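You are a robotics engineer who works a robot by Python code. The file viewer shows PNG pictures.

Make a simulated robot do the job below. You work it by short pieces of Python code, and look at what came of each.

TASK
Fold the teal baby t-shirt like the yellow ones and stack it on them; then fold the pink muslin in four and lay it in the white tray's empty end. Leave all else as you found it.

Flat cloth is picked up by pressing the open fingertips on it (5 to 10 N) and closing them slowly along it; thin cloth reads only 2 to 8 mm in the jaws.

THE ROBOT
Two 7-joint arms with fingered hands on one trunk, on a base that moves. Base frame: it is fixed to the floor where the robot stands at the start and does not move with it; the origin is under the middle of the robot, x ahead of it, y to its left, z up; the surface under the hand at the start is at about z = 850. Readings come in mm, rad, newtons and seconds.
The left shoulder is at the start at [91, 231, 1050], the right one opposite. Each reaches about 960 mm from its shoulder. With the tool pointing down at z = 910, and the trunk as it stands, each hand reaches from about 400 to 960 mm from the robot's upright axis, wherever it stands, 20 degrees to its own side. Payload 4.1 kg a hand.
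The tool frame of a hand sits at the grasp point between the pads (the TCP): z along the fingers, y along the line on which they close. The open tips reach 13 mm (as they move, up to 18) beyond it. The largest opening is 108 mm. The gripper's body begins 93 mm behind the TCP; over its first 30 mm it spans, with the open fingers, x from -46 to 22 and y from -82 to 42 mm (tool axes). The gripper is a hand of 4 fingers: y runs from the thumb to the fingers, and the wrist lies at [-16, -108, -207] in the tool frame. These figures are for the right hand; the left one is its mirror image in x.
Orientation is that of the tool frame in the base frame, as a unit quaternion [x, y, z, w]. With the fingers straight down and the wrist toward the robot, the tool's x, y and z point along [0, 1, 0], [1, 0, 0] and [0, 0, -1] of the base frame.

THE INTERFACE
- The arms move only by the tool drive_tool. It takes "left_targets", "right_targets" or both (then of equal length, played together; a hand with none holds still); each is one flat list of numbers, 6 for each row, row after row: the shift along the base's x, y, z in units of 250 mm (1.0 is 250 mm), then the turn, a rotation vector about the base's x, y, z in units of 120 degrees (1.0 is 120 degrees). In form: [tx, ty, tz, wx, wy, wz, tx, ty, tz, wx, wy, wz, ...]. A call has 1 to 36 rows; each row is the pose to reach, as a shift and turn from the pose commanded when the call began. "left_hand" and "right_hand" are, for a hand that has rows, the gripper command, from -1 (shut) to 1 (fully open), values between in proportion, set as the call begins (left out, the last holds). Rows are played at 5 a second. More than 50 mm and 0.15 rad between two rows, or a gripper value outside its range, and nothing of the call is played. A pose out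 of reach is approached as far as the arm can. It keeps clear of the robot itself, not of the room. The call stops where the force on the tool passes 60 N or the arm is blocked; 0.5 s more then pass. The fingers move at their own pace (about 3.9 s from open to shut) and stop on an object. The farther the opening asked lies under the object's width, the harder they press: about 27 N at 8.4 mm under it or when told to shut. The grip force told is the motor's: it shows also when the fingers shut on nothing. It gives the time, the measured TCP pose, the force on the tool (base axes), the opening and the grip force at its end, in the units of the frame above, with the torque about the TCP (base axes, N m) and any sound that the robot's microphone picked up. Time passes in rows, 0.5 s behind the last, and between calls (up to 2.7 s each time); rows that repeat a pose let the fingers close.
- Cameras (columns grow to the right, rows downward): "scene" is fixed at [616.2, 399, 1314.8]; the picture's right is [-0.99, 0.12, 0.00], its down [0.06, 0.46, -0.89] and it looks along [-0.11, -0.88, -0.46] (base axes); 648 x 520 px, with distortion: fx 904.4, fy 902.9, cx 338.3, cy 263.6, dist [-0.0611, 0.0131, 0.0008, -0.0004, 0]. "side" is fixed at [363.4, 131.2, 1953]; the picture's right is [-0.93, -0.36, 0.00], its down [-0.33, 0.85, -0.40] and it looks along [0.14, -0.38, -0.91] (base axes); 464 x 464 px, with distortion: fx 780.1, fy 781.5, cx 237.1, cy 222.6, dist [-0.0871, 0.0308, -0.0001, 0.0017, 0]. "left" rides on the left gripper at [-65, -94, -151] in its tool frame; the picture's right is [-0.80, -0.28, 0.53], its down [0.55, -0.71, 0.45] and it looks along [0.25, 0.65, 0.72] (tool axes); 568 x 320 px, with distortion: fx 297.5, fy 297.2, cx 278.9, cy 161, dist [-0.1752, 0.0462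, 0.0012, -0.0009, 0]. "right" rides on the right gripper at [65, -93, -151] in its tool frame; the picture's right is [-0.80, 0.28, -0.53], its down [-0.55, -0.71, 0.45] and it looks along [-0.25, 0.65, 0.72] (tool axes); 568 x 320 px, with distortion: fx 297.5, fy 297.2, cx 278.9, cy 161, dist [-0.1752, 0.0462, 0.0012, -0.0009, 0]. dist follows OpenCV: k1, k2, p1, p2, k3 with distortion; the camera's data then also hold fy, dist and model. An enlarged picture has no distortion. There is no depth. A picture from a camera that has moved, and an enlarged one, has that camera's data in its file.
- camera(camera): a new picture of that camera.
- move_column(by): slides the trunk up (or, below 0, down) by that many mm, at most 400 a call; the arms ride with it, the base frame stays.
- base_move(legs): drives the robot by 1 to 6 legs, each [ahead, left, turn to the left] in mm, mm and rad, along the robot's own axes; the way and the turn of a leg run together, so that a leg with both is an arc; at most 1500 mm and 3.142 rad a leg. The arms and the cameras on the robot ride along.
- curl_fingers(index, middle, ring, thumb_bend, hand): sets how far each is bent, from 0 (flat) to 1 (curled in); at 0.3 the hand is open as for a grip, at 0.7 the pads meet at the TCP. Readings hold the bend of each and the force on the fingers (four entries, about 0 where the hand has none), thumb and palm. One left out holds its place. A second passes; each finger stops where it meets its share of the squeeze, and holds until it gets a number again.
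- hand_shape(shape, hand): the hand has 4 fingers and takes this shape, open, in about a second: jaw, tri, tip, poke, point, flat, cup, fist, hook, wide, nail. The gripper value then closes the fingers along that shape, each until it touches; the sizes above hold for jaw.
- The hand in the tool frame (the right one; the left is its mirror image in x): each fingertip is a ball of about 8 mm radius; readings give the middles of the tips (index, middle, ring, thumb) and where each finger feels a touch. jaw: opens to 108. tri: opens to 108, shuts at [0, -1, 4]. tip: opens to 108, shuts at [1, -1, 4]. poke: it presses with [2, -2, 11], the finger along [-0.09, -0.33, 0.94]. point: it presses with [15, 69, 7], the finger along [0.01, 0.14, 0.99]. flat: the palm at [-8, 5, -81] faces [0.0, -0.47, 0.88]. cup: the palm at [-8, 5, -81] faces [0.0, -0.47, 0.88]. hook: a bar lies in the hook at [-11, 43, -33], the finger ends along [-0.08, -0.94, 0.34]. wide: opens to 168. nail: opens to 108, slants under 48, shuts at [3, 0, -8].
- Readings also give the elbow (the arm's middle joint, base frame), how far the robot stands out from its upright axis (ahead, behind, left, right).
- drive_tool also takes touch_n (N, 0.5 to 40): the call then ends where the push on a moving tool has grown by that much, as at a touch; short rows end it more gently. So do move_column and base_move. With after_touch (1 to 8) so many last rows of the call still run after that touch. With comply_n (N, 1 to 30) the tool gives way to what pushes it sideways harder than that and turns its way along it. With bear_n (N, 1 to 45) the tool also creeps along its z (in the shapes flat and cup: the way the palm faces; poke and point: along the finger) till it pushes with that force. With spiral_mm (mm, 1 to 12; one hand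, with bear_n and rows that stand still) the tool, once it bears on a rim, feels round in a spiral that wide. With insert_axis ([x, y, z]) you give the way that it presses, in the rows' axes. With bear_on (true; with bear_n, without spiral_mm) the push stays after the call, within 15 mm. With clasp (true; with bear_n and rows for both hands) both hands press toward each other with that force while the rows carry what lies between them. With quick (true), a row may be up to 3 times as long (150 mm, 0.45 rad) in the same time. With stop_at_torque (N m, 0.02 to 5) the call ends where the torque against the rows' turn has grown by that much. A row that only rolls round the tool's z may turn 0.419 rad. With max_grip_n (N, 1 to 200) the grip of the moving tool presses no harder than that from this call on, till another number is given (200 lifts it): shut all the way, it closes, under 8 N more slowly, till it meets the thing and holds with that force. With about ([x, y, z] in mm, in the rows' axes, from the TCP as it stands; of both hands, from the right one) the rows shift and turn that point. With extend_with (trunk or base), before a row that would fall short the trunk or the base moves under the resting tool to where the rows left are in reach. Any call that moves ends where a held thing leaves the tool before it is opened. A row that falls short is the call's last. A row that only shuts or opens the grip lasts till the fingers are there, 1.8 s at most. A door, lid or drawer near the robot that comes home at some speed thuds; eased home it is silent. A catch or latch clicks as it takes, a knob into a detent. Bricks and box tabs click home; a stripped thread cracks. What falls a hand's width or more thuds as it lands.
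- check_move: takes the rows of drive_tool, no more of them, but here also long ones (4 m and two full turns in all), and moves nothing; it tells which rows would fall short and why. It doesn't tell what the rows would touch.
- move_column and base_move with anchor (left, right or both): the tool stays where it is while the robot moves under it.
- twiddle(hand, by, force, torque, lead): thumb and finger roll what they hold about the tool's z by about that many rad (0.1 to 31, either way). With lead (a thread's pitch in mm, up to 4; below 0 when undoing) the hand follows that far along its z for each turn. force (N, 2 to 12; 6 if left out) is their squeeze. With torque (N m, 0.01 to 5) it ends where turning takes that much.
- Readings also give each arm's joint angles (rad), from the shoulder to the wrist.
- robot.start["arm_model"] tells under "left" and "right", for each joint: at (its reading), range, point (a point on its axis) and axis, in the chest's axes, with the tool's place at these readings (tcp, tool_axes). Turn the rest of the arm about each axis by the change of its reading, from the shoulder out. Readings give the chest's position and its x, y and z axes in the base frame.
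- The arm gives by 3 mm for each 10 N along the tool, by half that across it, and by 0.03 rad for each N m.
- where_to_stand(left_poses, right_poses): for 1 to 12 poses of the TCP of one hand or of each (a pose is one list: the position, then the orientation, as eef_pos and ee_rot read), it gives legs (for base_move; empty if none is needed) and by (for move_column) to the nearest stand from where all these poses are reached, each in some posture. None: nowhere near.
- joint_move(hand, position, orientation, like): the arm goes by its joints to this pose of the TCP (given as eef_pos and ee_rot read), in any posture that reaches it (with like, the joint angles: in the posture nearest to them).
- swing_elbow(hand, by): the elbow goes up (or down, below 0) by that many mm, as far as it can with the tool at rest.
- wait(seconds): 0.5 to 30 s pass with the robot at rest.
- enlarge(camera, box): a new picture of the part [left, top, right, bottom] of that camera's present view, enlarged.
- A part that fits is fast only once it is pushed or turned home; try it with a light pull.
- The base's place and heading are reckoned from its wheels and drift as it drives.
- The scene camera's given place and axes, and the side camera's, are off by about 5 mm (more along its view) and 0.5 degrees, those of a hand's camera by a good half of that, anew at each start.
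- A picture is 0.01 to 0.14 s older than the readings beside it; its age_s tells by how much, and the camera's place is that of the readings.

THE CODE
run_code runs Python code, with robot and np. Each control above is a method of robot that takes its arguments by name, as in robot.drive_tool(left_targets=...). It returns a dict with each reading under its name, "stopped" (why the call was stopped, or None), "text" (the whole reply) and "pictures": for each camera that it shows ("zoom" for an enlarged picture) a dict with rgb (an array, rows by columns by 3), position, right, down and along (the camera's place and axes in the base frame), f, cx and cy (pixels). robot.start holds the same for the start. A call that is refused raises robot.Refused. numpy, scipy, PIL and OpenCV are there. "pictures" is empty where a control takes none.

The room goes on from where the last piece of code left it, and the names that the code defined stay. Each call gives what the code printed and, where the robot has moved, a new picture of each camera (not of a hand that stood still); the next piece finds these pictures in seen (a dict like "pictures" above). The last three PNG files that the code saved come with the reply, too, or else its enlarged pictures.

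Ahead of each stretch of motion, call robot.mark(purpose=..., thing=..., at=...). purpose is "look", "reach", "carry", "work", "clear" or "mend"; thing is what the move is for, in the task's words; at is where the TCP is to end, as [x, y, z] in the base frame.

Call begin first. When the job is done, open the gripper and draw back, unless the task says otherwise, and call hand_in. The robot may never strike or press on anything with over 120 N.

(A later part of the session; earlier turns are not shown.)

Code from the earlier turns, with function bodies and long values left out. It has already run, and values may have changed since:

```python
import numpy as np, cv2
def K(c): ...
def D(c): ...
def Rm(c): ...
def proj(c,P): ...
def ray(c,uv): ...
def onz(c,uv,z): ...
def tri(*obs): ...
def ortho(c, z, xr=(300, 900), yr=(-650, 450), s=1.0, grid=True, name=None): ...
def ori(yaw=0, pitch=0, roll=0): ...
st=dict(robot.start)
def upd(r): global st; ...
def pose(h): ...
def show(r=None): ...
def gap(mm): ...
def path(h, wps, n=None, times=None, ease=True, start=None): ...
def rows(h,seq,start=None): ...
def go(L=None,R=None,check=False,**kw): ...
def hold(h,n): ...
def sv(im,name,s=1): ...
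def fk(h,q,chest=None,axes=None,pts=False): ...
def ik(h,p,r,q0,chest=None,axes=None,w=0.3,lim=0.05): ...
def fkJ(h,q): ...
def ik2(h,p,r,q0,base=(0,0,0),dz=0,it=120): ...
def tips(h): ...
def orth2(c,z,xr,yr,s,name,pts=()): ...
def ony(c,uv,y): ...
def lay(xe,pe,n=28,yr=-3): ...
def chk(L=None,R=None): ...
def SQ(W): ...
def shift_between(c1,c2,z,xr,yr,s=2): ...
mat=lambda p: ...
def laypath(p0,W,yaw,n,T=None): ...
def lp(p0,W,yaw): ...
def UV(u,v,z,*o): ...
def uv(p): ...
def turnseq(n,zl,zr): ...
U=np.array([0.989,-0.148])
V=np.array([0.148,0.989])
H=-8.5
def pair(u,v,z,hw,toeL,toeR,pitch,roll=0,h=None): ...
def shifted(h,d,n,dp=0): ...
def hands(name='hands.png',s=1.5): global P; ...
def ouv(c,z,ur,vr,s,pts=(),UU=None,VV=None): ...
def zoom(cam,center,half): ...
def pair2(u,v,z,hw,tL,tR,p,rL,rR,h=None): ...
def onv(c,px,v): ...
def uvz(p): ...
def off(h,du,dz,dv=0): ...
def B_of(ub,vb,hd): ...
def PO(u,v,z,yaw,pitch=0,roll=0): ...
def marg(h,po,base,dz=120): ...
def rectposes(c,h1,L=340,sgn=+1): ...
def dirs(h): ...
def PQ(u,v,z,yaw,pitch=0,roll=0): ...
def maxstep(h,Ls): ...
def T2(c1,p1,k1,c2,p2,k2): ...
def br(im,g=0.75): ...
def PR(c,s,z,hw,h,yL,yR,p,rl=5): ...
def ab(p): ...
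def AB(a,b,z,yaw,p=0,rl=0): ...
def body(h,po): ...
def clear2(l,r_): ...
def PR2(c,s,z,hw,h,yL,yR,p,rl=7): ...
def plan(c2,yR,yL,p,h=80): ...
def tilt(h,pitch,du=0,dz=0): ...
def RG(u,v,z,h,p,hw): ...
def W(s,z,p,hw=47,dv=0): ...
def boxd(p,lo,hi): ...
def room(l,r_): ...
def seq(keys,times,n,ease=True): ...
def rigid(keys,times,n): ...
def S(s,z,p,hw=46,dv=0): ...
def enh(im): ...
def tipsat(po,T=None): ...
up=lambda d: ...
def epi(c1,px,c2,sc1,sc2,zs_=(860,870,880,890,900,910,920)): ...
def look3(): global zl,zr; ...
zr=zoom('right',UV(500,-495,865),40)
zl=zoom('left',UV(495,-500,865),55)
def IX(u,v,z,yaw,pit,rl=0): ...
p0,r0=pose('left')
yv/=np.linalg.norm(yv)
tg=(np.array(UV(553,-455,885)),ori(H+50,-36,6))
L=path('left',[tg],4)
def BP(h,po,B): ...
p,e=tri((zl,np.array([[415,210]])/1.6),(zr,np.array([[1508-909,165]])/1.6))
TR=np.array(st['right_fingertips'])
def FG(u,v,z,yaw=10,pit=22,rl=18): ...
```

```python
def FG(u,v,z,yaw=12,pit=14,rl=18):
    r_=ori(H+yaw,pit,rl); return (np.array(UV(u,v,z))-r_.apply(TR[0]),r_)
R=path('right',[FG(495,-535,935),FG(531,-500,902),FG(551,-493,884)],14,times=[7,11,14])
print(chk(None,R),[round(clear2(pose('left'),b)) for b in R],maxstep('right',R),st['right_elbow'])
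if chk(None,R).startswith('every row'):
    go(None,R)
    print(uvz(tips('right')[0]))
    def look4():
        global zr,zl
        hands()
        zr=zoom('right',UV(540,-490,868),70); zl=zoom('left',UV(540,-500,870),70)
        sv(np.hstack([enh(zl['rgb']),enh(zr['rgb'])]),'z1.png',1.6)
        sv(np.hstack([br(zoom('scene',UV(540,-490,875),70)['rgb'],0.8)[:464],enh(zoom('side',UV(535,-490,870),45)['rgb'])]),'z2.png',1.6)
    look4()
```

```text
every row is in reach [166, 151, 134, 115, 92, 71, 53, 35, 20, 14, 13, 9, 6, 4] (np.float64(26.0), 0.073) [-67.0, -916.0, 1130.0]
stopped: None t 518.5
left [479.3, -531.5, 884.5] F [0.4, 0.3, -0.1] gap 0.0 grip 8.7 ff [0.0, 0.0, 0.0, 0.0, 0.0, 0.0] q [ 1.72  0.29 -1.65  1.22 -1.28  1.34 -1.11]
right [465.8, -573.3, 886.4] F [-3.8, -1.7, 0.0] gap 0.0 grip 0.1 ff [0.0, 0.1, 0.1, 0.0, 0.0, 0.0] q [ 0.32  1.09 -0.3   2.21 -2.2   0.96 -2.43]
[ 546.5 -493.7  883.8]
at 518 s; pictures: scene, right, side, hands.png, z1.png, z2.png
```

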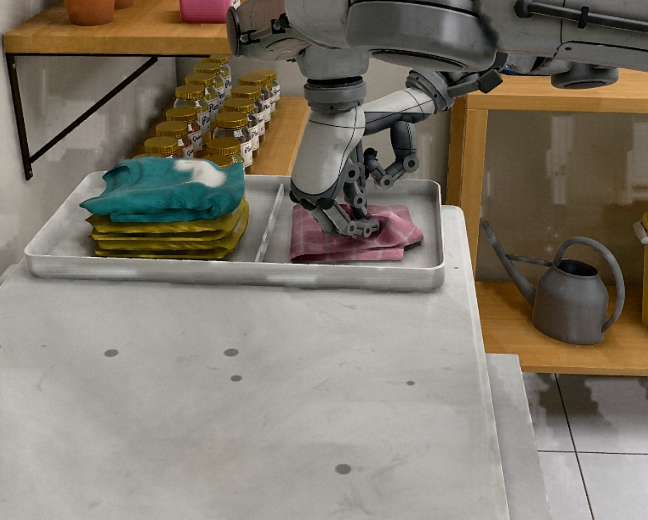

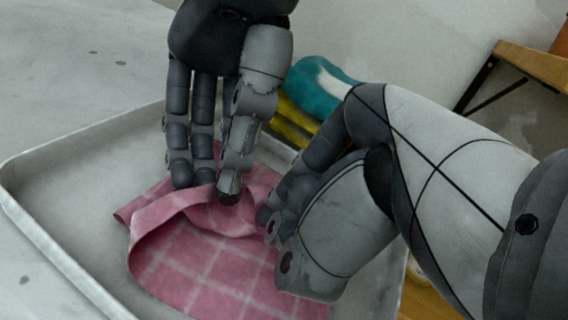

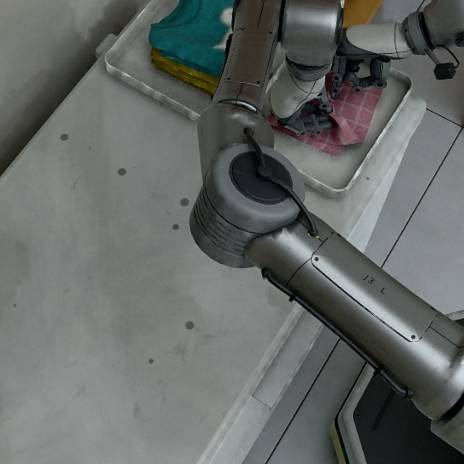

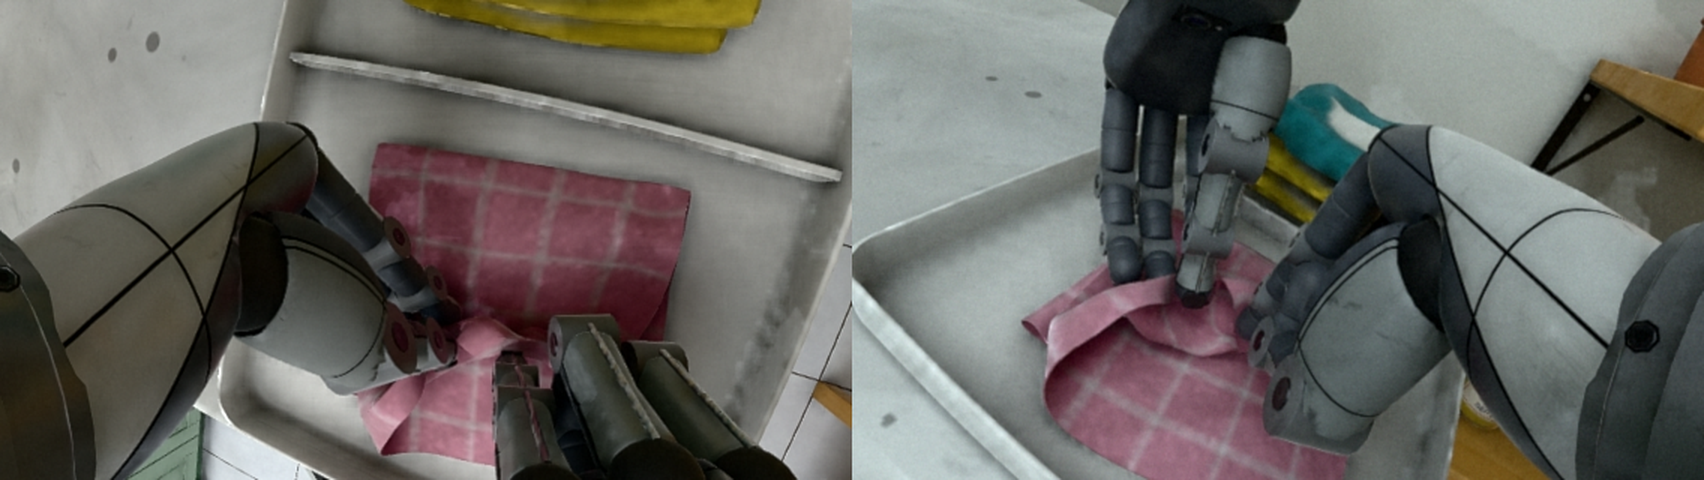

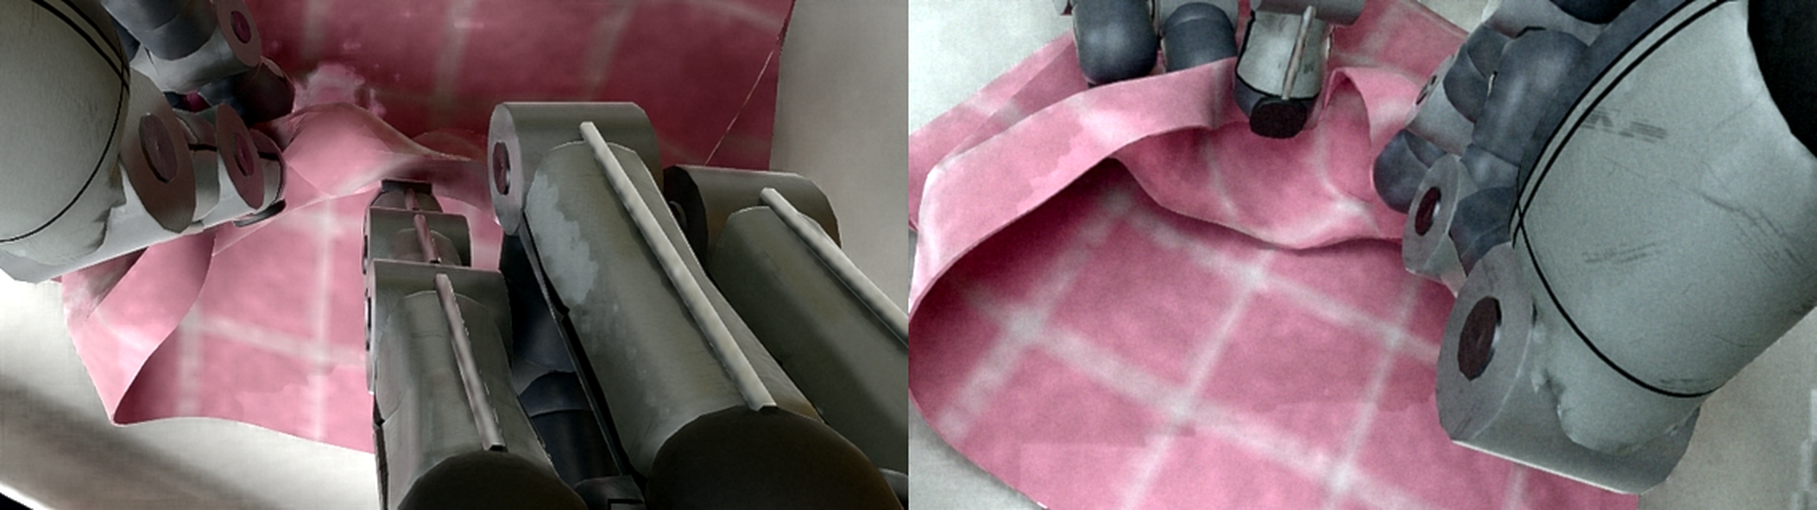

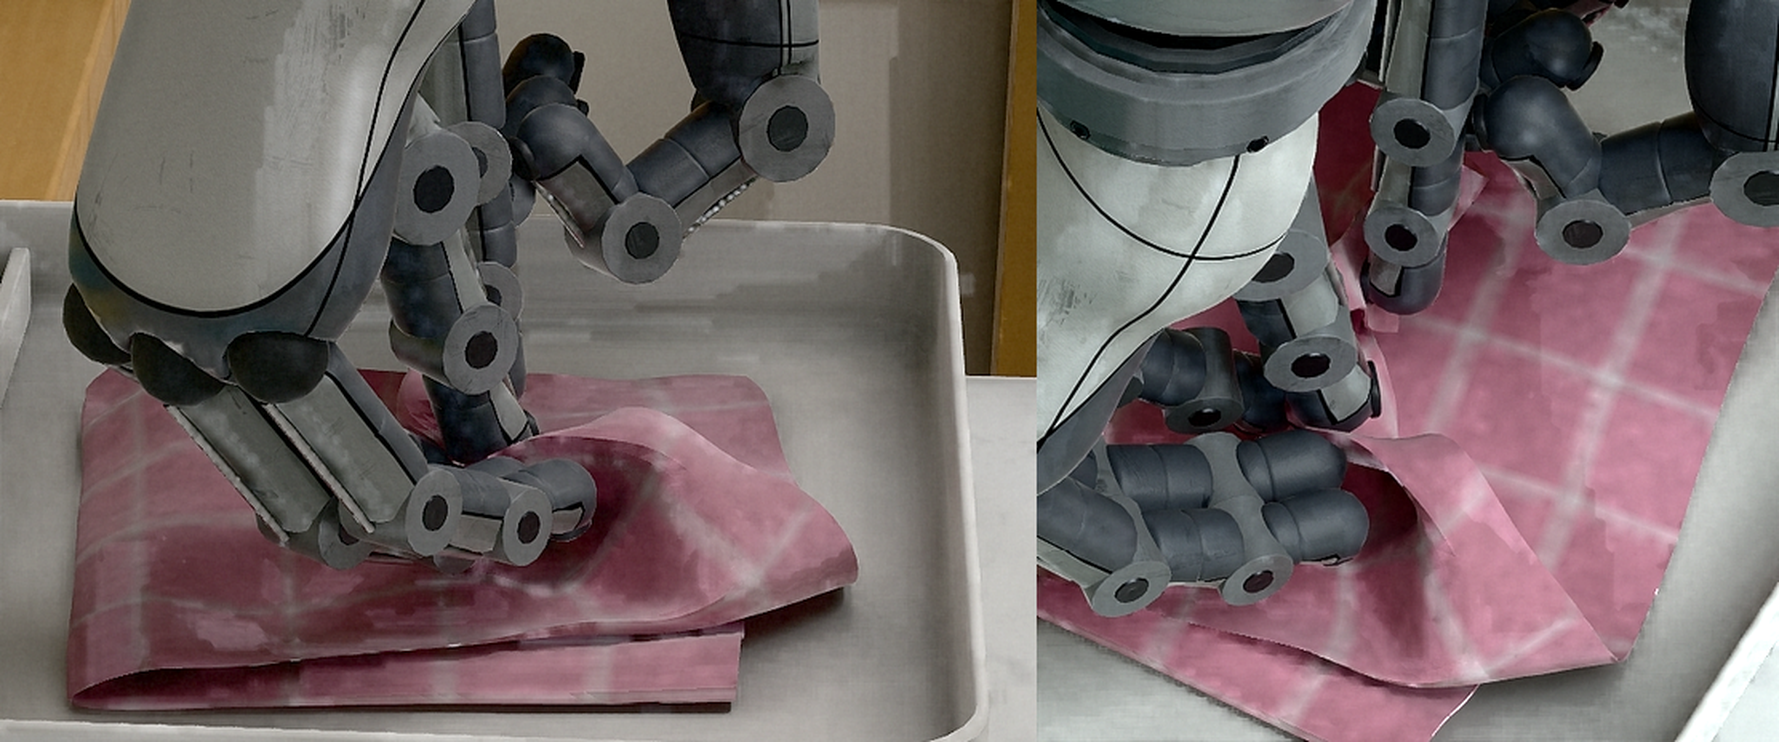

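```python
TR=np.array(st['right_fingertips']); print(TR)
zr=zoom('right',UV(546,-488,876),32); zl=zoom('left',UV(548,-490,878),32); zs=zoom('side',UV(546,-490,876),20)
sv(enh(zr['rgb']),'a.png',2.4); sv(enh(zl['rgb']),'b.png',2.4); sv(enh(zs['rgb']),'c.png',2)
```

```text
[[  2.9   1.2   4.1]
 [-10.4  -4.1 -51. ]
 [-27.2  -7.2 -60.1]
 [  6.3  -2.6 -45. ]]
at 518 s; pictures: a.png, b.png, c.png
```

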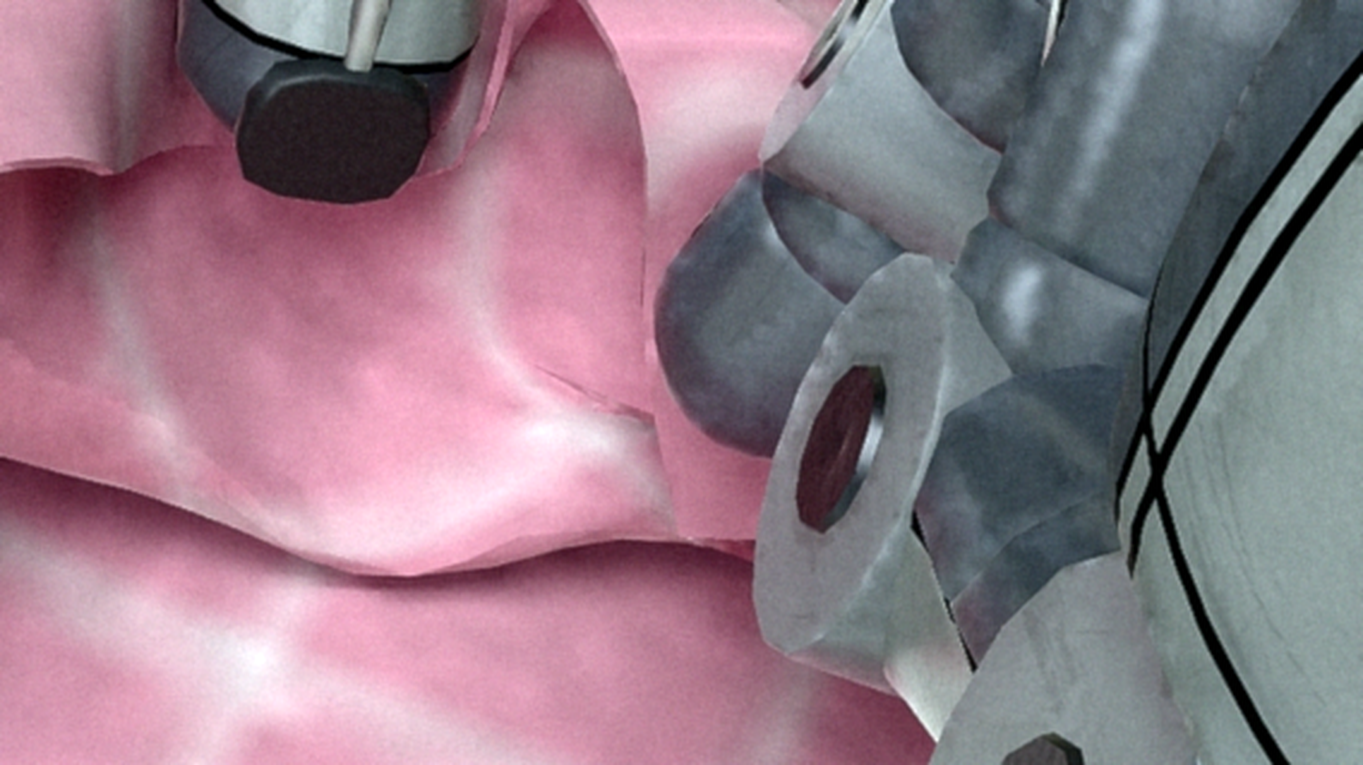

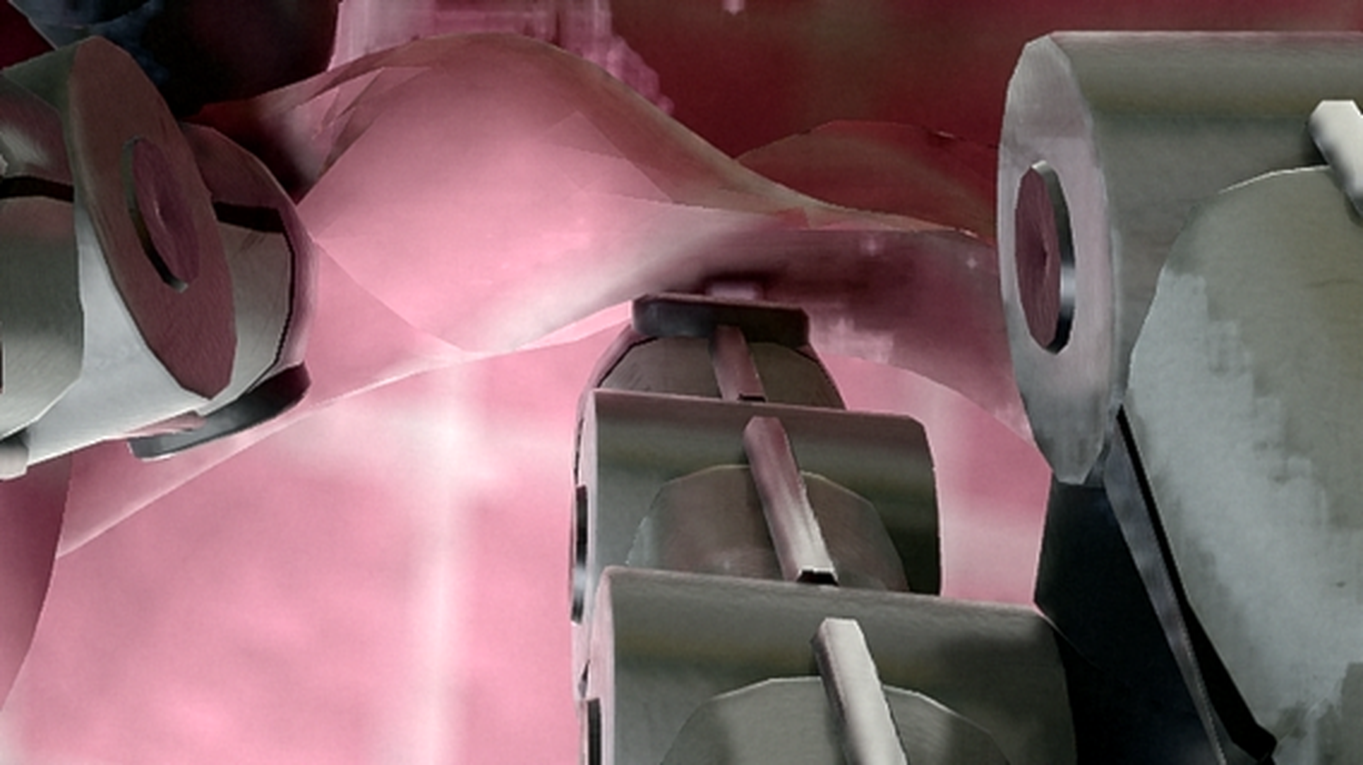

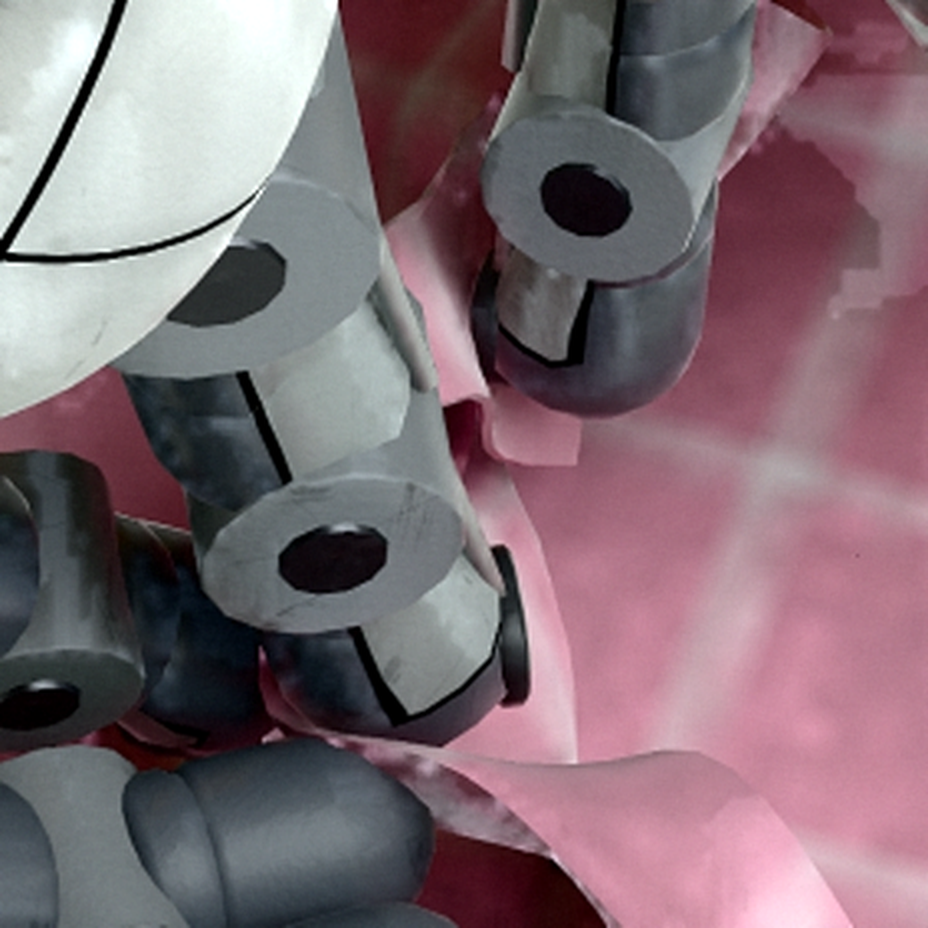

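```python
p,e=tri((zs,np.array([[576,465]])/2),(zr,np.array([[676,535]])/2.4)); print('tip',uvz(p),np.round(e,1))
p,e=tri((zs,np.array([[603,325]])/2),(zr,np.array([[770,335]])/2.4)); print('ball seen',uvz(p),np.round(e,1),uvz(tips('right')[0]))
p,e=tri((zs,np.array([[490,450]])/2),(zr,np.array([[652,410]])/2.4)); print('bend',uvz(p),np.round(e,1))
print(proj(zs,tips('right')[0])*2,proj(zr,tips('right')[0])*2.4,proj(zl,tips('right')[0])*2.4)
```

```text
tip [ 539.  -493.2  875.4] [2.4 2.4]
ball seen [ 539.3 -493.4  892.3] [2.5 2.5] [ 546.5 -493.7  883.8]
bend [ 543.8 -488.8  878.4] [3. 3.]
[[506.93121718 381.63816237]] [[829.71715171 340.56279715]] [[722.3288826 467.1164603]]
at 518 s; pictures: none, as the robot has not moved
```

```python
R=[FG(551,-493.5,881.5),FG(555,-493,877),FG(557.5,-492.5,872),FG(558,-492.5,868),FG(558,-492.5,865),FG(558,-492.5,863),FG(558,-492.5,861),FG(558,-492.5,859),FG(558,-492.5,857)]
go(None,R,touch_n=5)
print(uvz(tips('right')[0]))
hands()
zr=zoom('right',UV(552,-490,868),40); zl=zoom('left',UV(552,-490,870),40); zs=zoom('side',UV(550,-490,868),24)
sv(enh(zr['rgb']),'a.png',2.2); sv(enh(zl['rgb']),'b.png',2.2); sv(enh(zs['rgb']),'c.png',1.8)
```

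```text
stopped: stopped in row 8 (right hand): the force on the tool changed by as much as was asked; the commanded pose now lies on the row's line, as far along as the tool got t 520.6
left [479.2, -531.5, 884.4] F [0.8, 0.4, -0.4] gap 0.0 grip 9.0 ff [0.0, 0.1, 0.0, 0.0, 0.0, 0.1] q [ 1.72  0.29 -1.65  1.22 -1.28  1.34 -1.11]
right [477.6, -573.3, 867.2] F [-1.5, -2.0, 1.9] gap 0.0 grip 0.1 ff [0.0, 0.0, 0.0, 0.0, 0.0, 0.0] q [ 0.32  1.06 -0.34  2.15 -2.22  0.92 -2.45]
[ 557.3 -493.7  865. ]
at 521 s; pictures: scene, right, side, a.png, b.png, c.png
```

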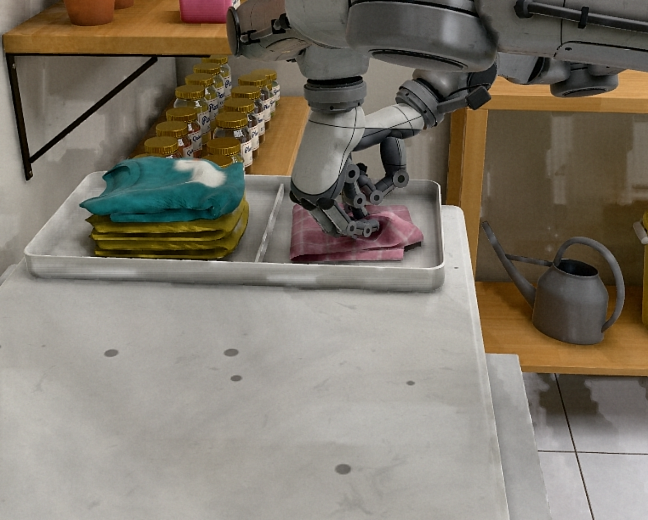

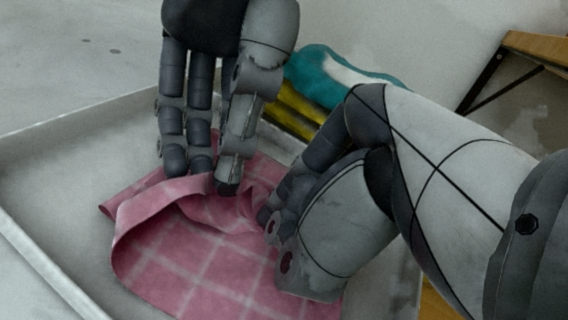

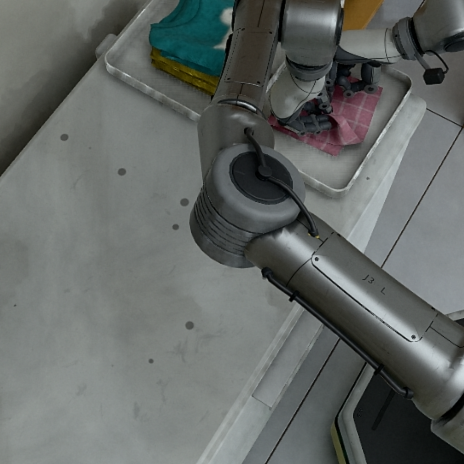

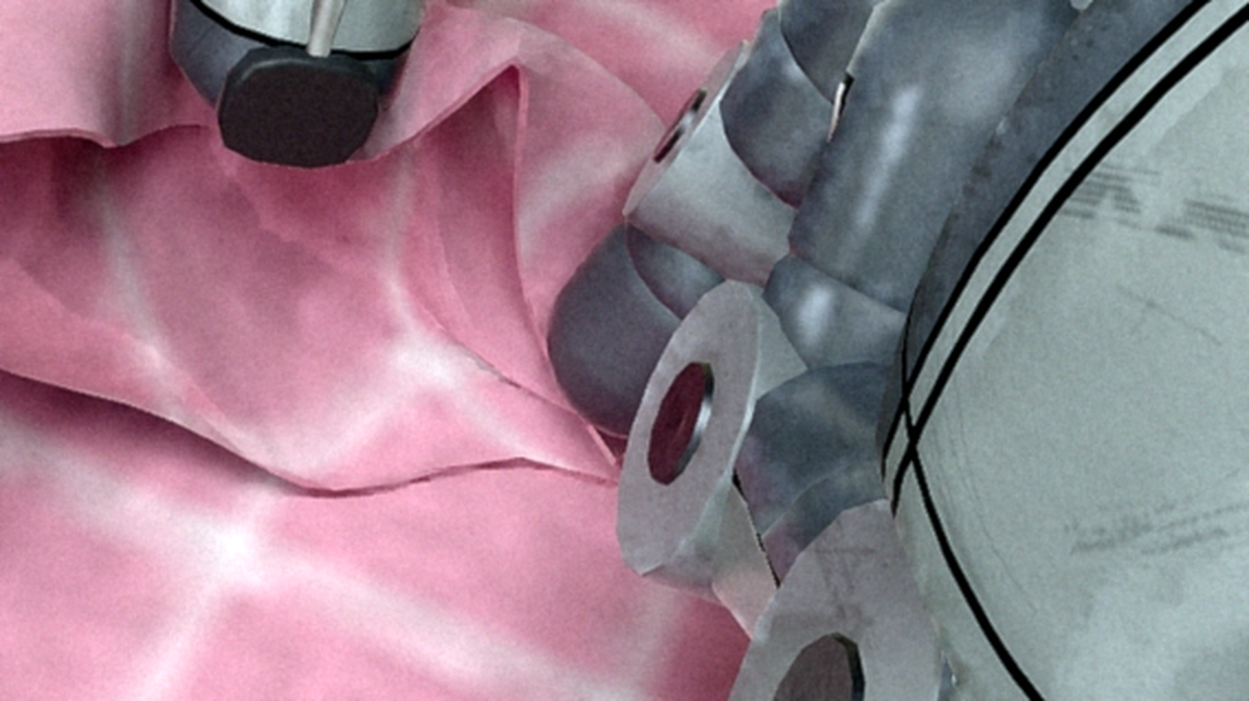

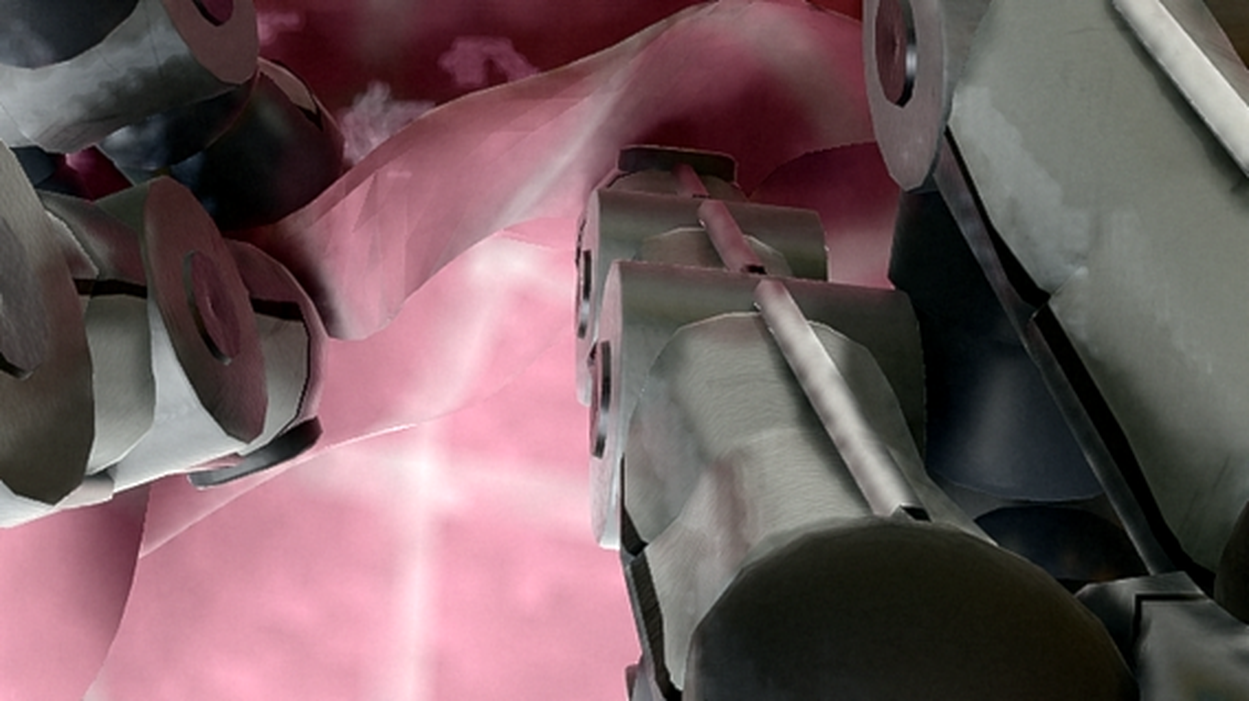

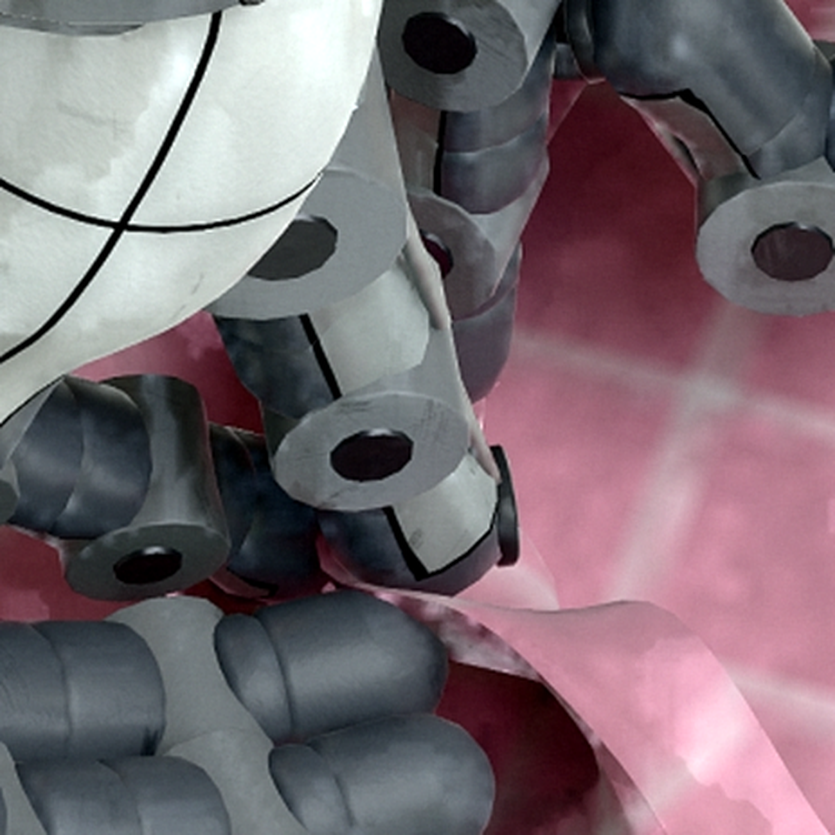

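```python
TL=np.array([[-8.5,19,4.2],[9.8,19,4.2],[27,19,0.4],[1.5,-19,3.3]])
p0,r0=pose('left')
pin=IX(591,-440,874,22,-20)
L=[(p0+np.array([0,0,dz]),r0) for dz in (0,1,3)]
L+=path('left',[(np.array(UV(566,-447,898)),ori(H+38,-28,3)),pin],7,start=L[-1])
print(chk(L,None),[round(clear2(a,pose('right'))) for a in L],maxstep('left',L),BP('left',IX(591,-440,864,22,-20),[(27,58,-35),(-9,58,-35),(27,60,-85),TL[3]]))
robot.mark(purpose='mend',thing='pink muslin (hold the packet down)',at=[float(x) for x in IX(591,-440,864,22,-20)[0]])
go(L,None,left_hand=gap(22))
hands()
zr=zoom('right',UV(545,-470,868),85); zs=zoom('side',UV(550,-480,868),50)
sv(enh(zr['rgb']),'a.png',2.2); sv(np.hstack([br(zoom('scene',UV(540,-490,875),70)['rgb'],0.8)[:464],enh(zs['rgb'])]),'z2.png',1.6)
print([uvz(t).tolist() for t in tips('left')])
```

```text
every row is in reach [5, 6, 6, 10, 14, 18, 20, 22, 22, 22] (np.float64(6.8), 0.097) [[624.1, -388.3, 887.5], [637.6, -421.7, 887.5], [641.7, -381.2, 933.8], [554.4, -444.0, 877.8]]
stopped: None t 523.7
left [501.6, -518.1, 884.5] F [0.1, 0.2, 0.8] gap 23.4 grip 0.1 ff [0.0, 0.0, 0.1, 0.1, 0.1, 0.0] q [ 1.82  0.3  -1.71  1.35 -1.53  1.25 -1.32]
right [477.2, -573.9, 867.2] F [-1.3, -1.5, 0.2] gap 0.0 grip 0.1 ff [0.1, 0.0, 0.0, 0.0, 0.0, 0.0] q [ 0.33  1.06 -0.34  2.15 -2.22  0.93 -2.46]
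[[591.7, -440.3, 874.7], [584.3, -423.0, 874.0], [579.4, -406.3, 878.1], [554.3, -444.6, 889.2]]
at 524 s; pictures: scene, left, side, hands.png, a.png, z2.png
```

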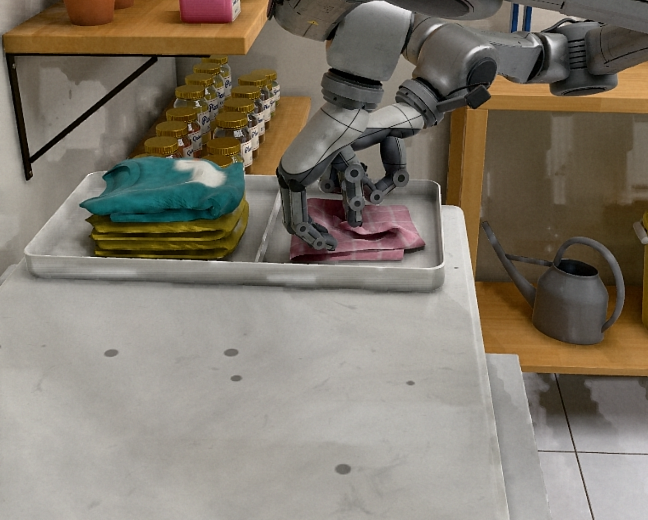

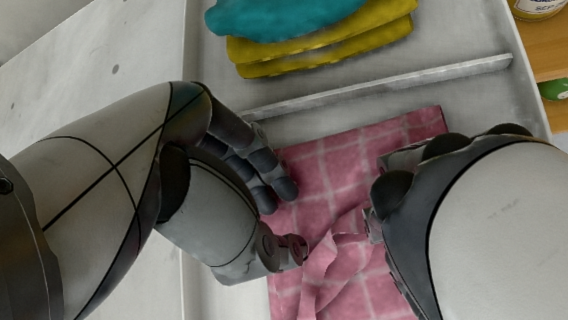

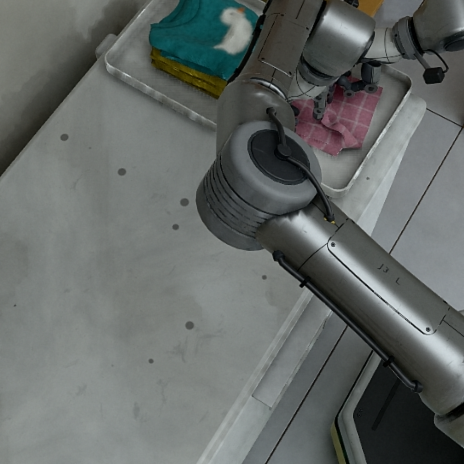

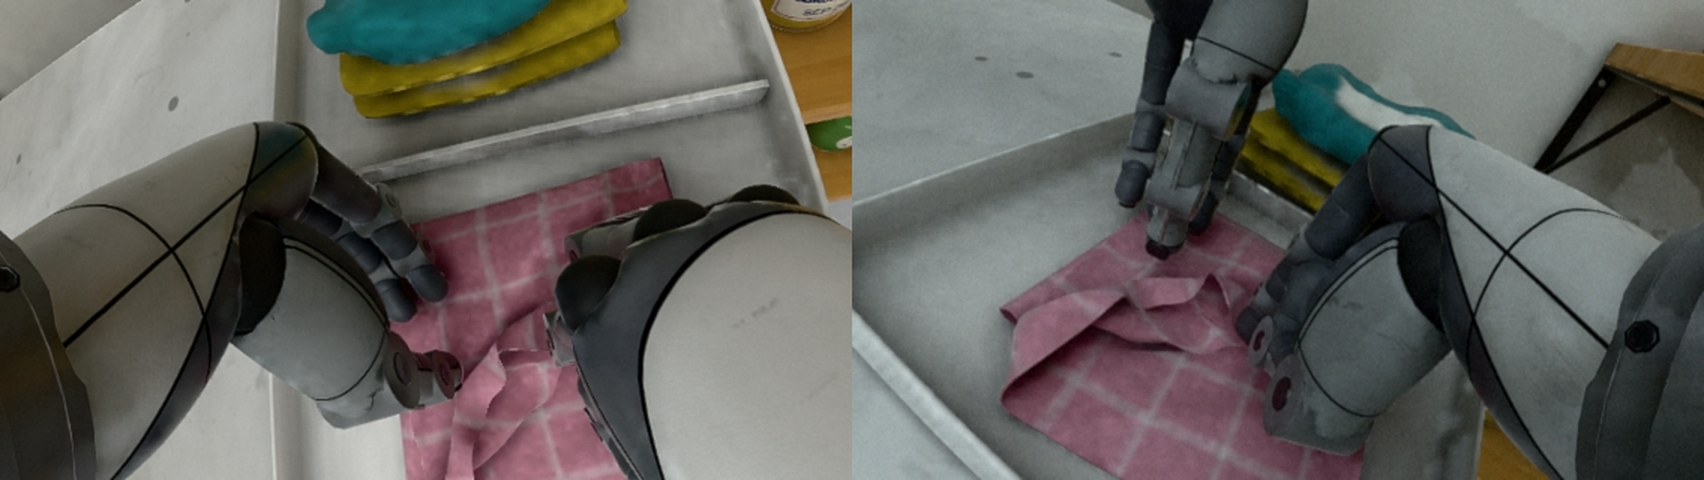

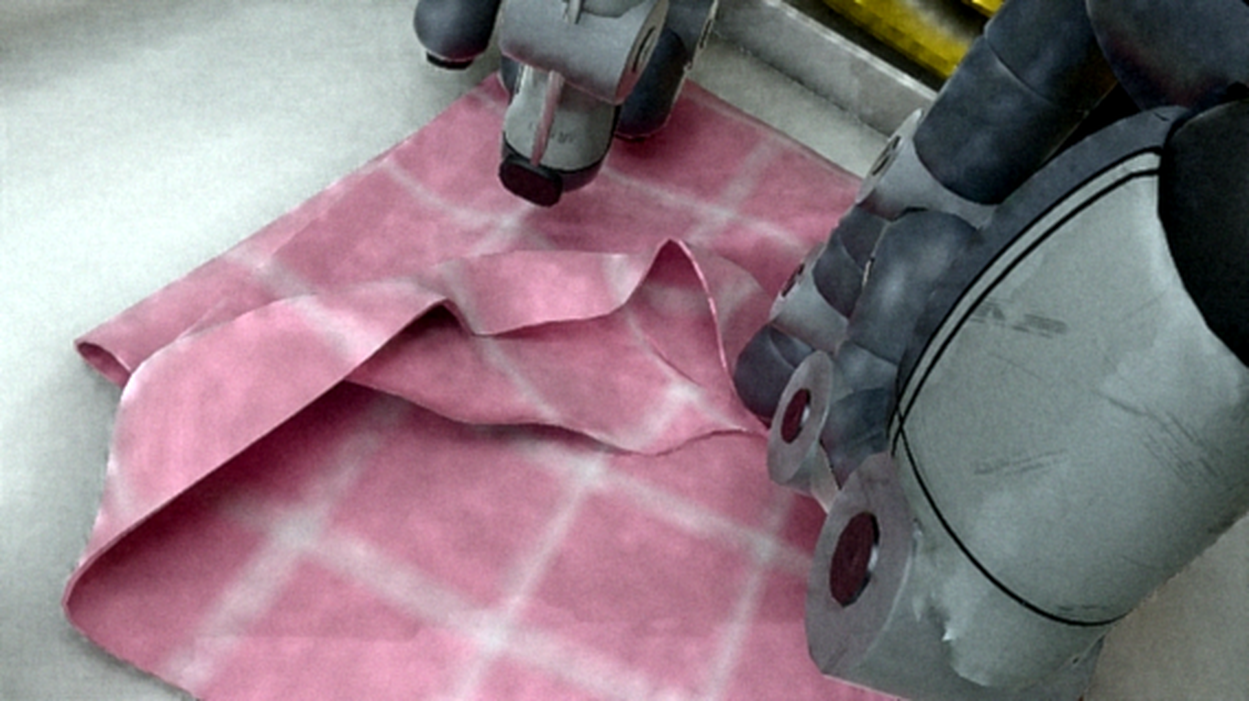

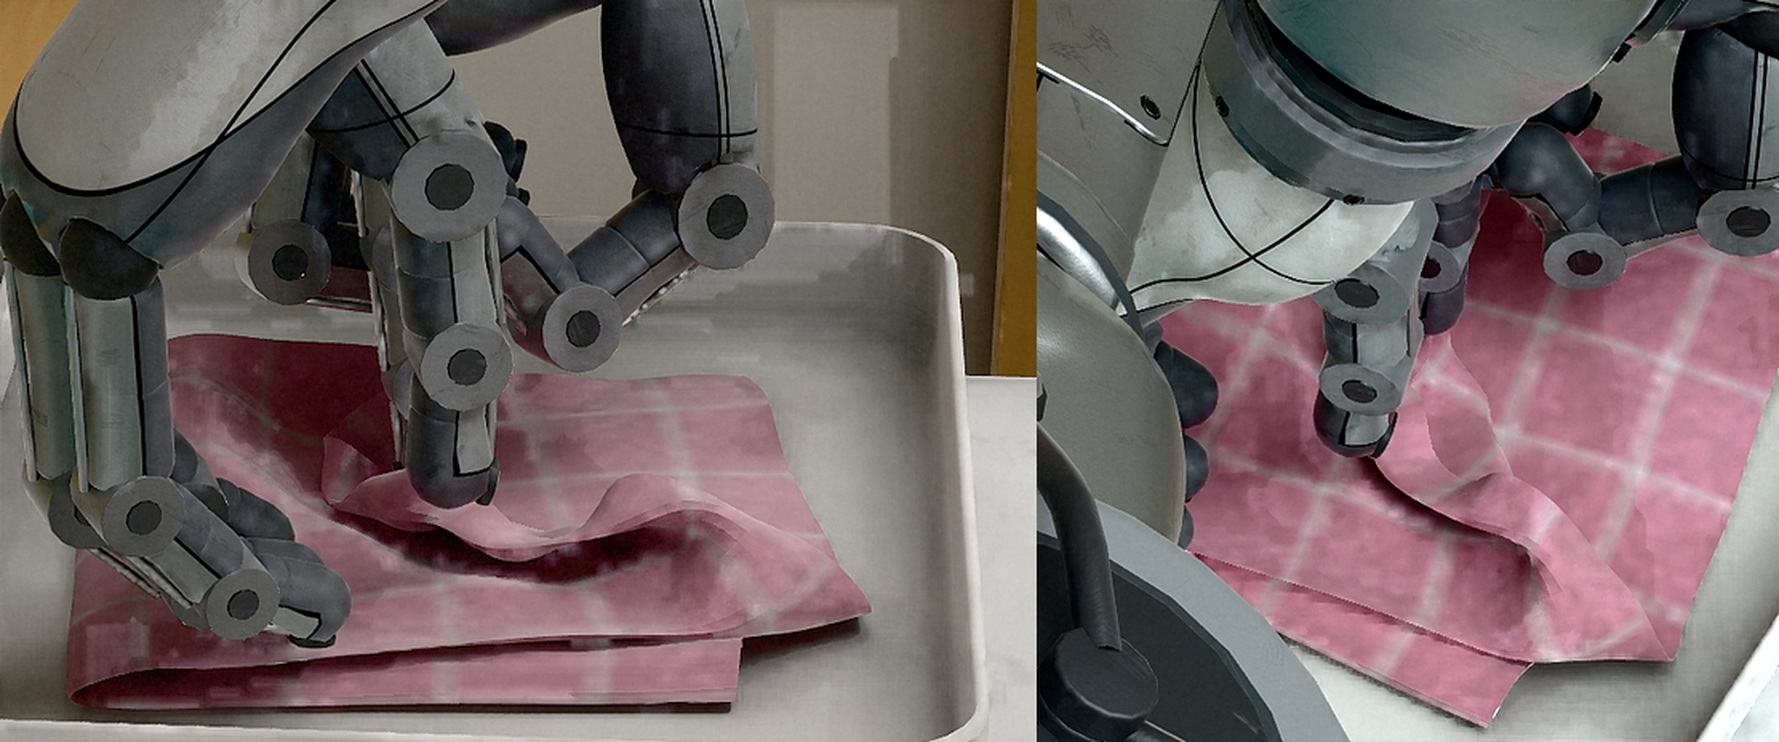

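```python
TL=np.array(st['left_fingertips'])
go([IX(591.5,-440,z,22,-21) for z in (871,868,866,864,862,860,858)],None,touch_n=5)
print([uvz(t).tolist() for t in tips('left')])
robot.mark(purpose='mend',thing="pink muslin (draw the top layer's corner out flat)",at=[float(x) for x in FG(499,-538,865)[0]])
pr_,rr_=pose('right'); dd=np.r_[(499-557.3)*U+(-538+493.7)*V,0]; dd/=np.linalg.norm(dd)
R=[(pr_+dd*d,rr_) for d in (0,0,4,10,16,22,27)]
go(hold('left',7),R,bear_n=4)
print(uvz(tips('right')[0]))
hands()
zr=zoom('right',UV(535,-490,868),70); zs=zoom('side',UV(540,-490,868),45); zl=zoom('left',UV(540,-490,868),70)
sv(np.hstack([enh(zl['rgb']),enh(zr['rgb'])]),'z1.png',1.6); sv(np.hstack([br(zoom('scene',UV(540,-490,875),70)['rgb'],0.8)[:464],enh(zs['rgb'])]),'z2.png',1.6)
```

```text
stopped: stopped in row 7 (left hand): the force on the tool changed by as much as was asked; the commanded pose now lies on the row's line, as far along as the tool got t 525.7
left [502.5, -517.7, 873.9] F [0.2, 2.2, 1.5] gap 22.5 grip 0.1 ff [0.0, 0.1, 0.0, 0.1, 0.0, 0.0] q [ 1.8   0.29 -1.71  1.33 -1.53  1.25 -1.33]
right [476.9, -573.8, 867.3] F [-1.1, -1.5, 0.1] gap 0.0 grip 0.0 ff [0.0, 0.0, 0.0, 0.0, 0.0, 0.1] q [ 0.33  1.06 -0.34  2.15 -2.22  0.93 -2.46]
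[[590.0, -440.5, 863.9], [585.0, -422.4, 863.3], [580.3, -405.8, 867.6], [555.1, -444.0, 878.8]]
stopped: None t 527.5
left [501.8, -518.1, 874.0] F [-0.5, 0.7, 4.1] gap 23.4 grip 0.0 ff [0.1, 0.0, 0.0, 0.1, 0.1, 0.0] q [ 1.8   0.29 -1.71  1.33 -1.53  1.25 -1.33]
right [453.4, -585.9, 864.2] F [0.1, -0.6, 2.5] gap 0.0 grip 0.0 ff [0.0, 0.0, 0.1, 0.0, 0.0, 0.1] q [ 0.25  1.12 -0.3   2.2  -2.2   0.87 -2.46]
[ 535.4 -509.4  862.8]
at 528 s; pictures: scene, right, left, side, hands.png, z1.png, z2.png
```

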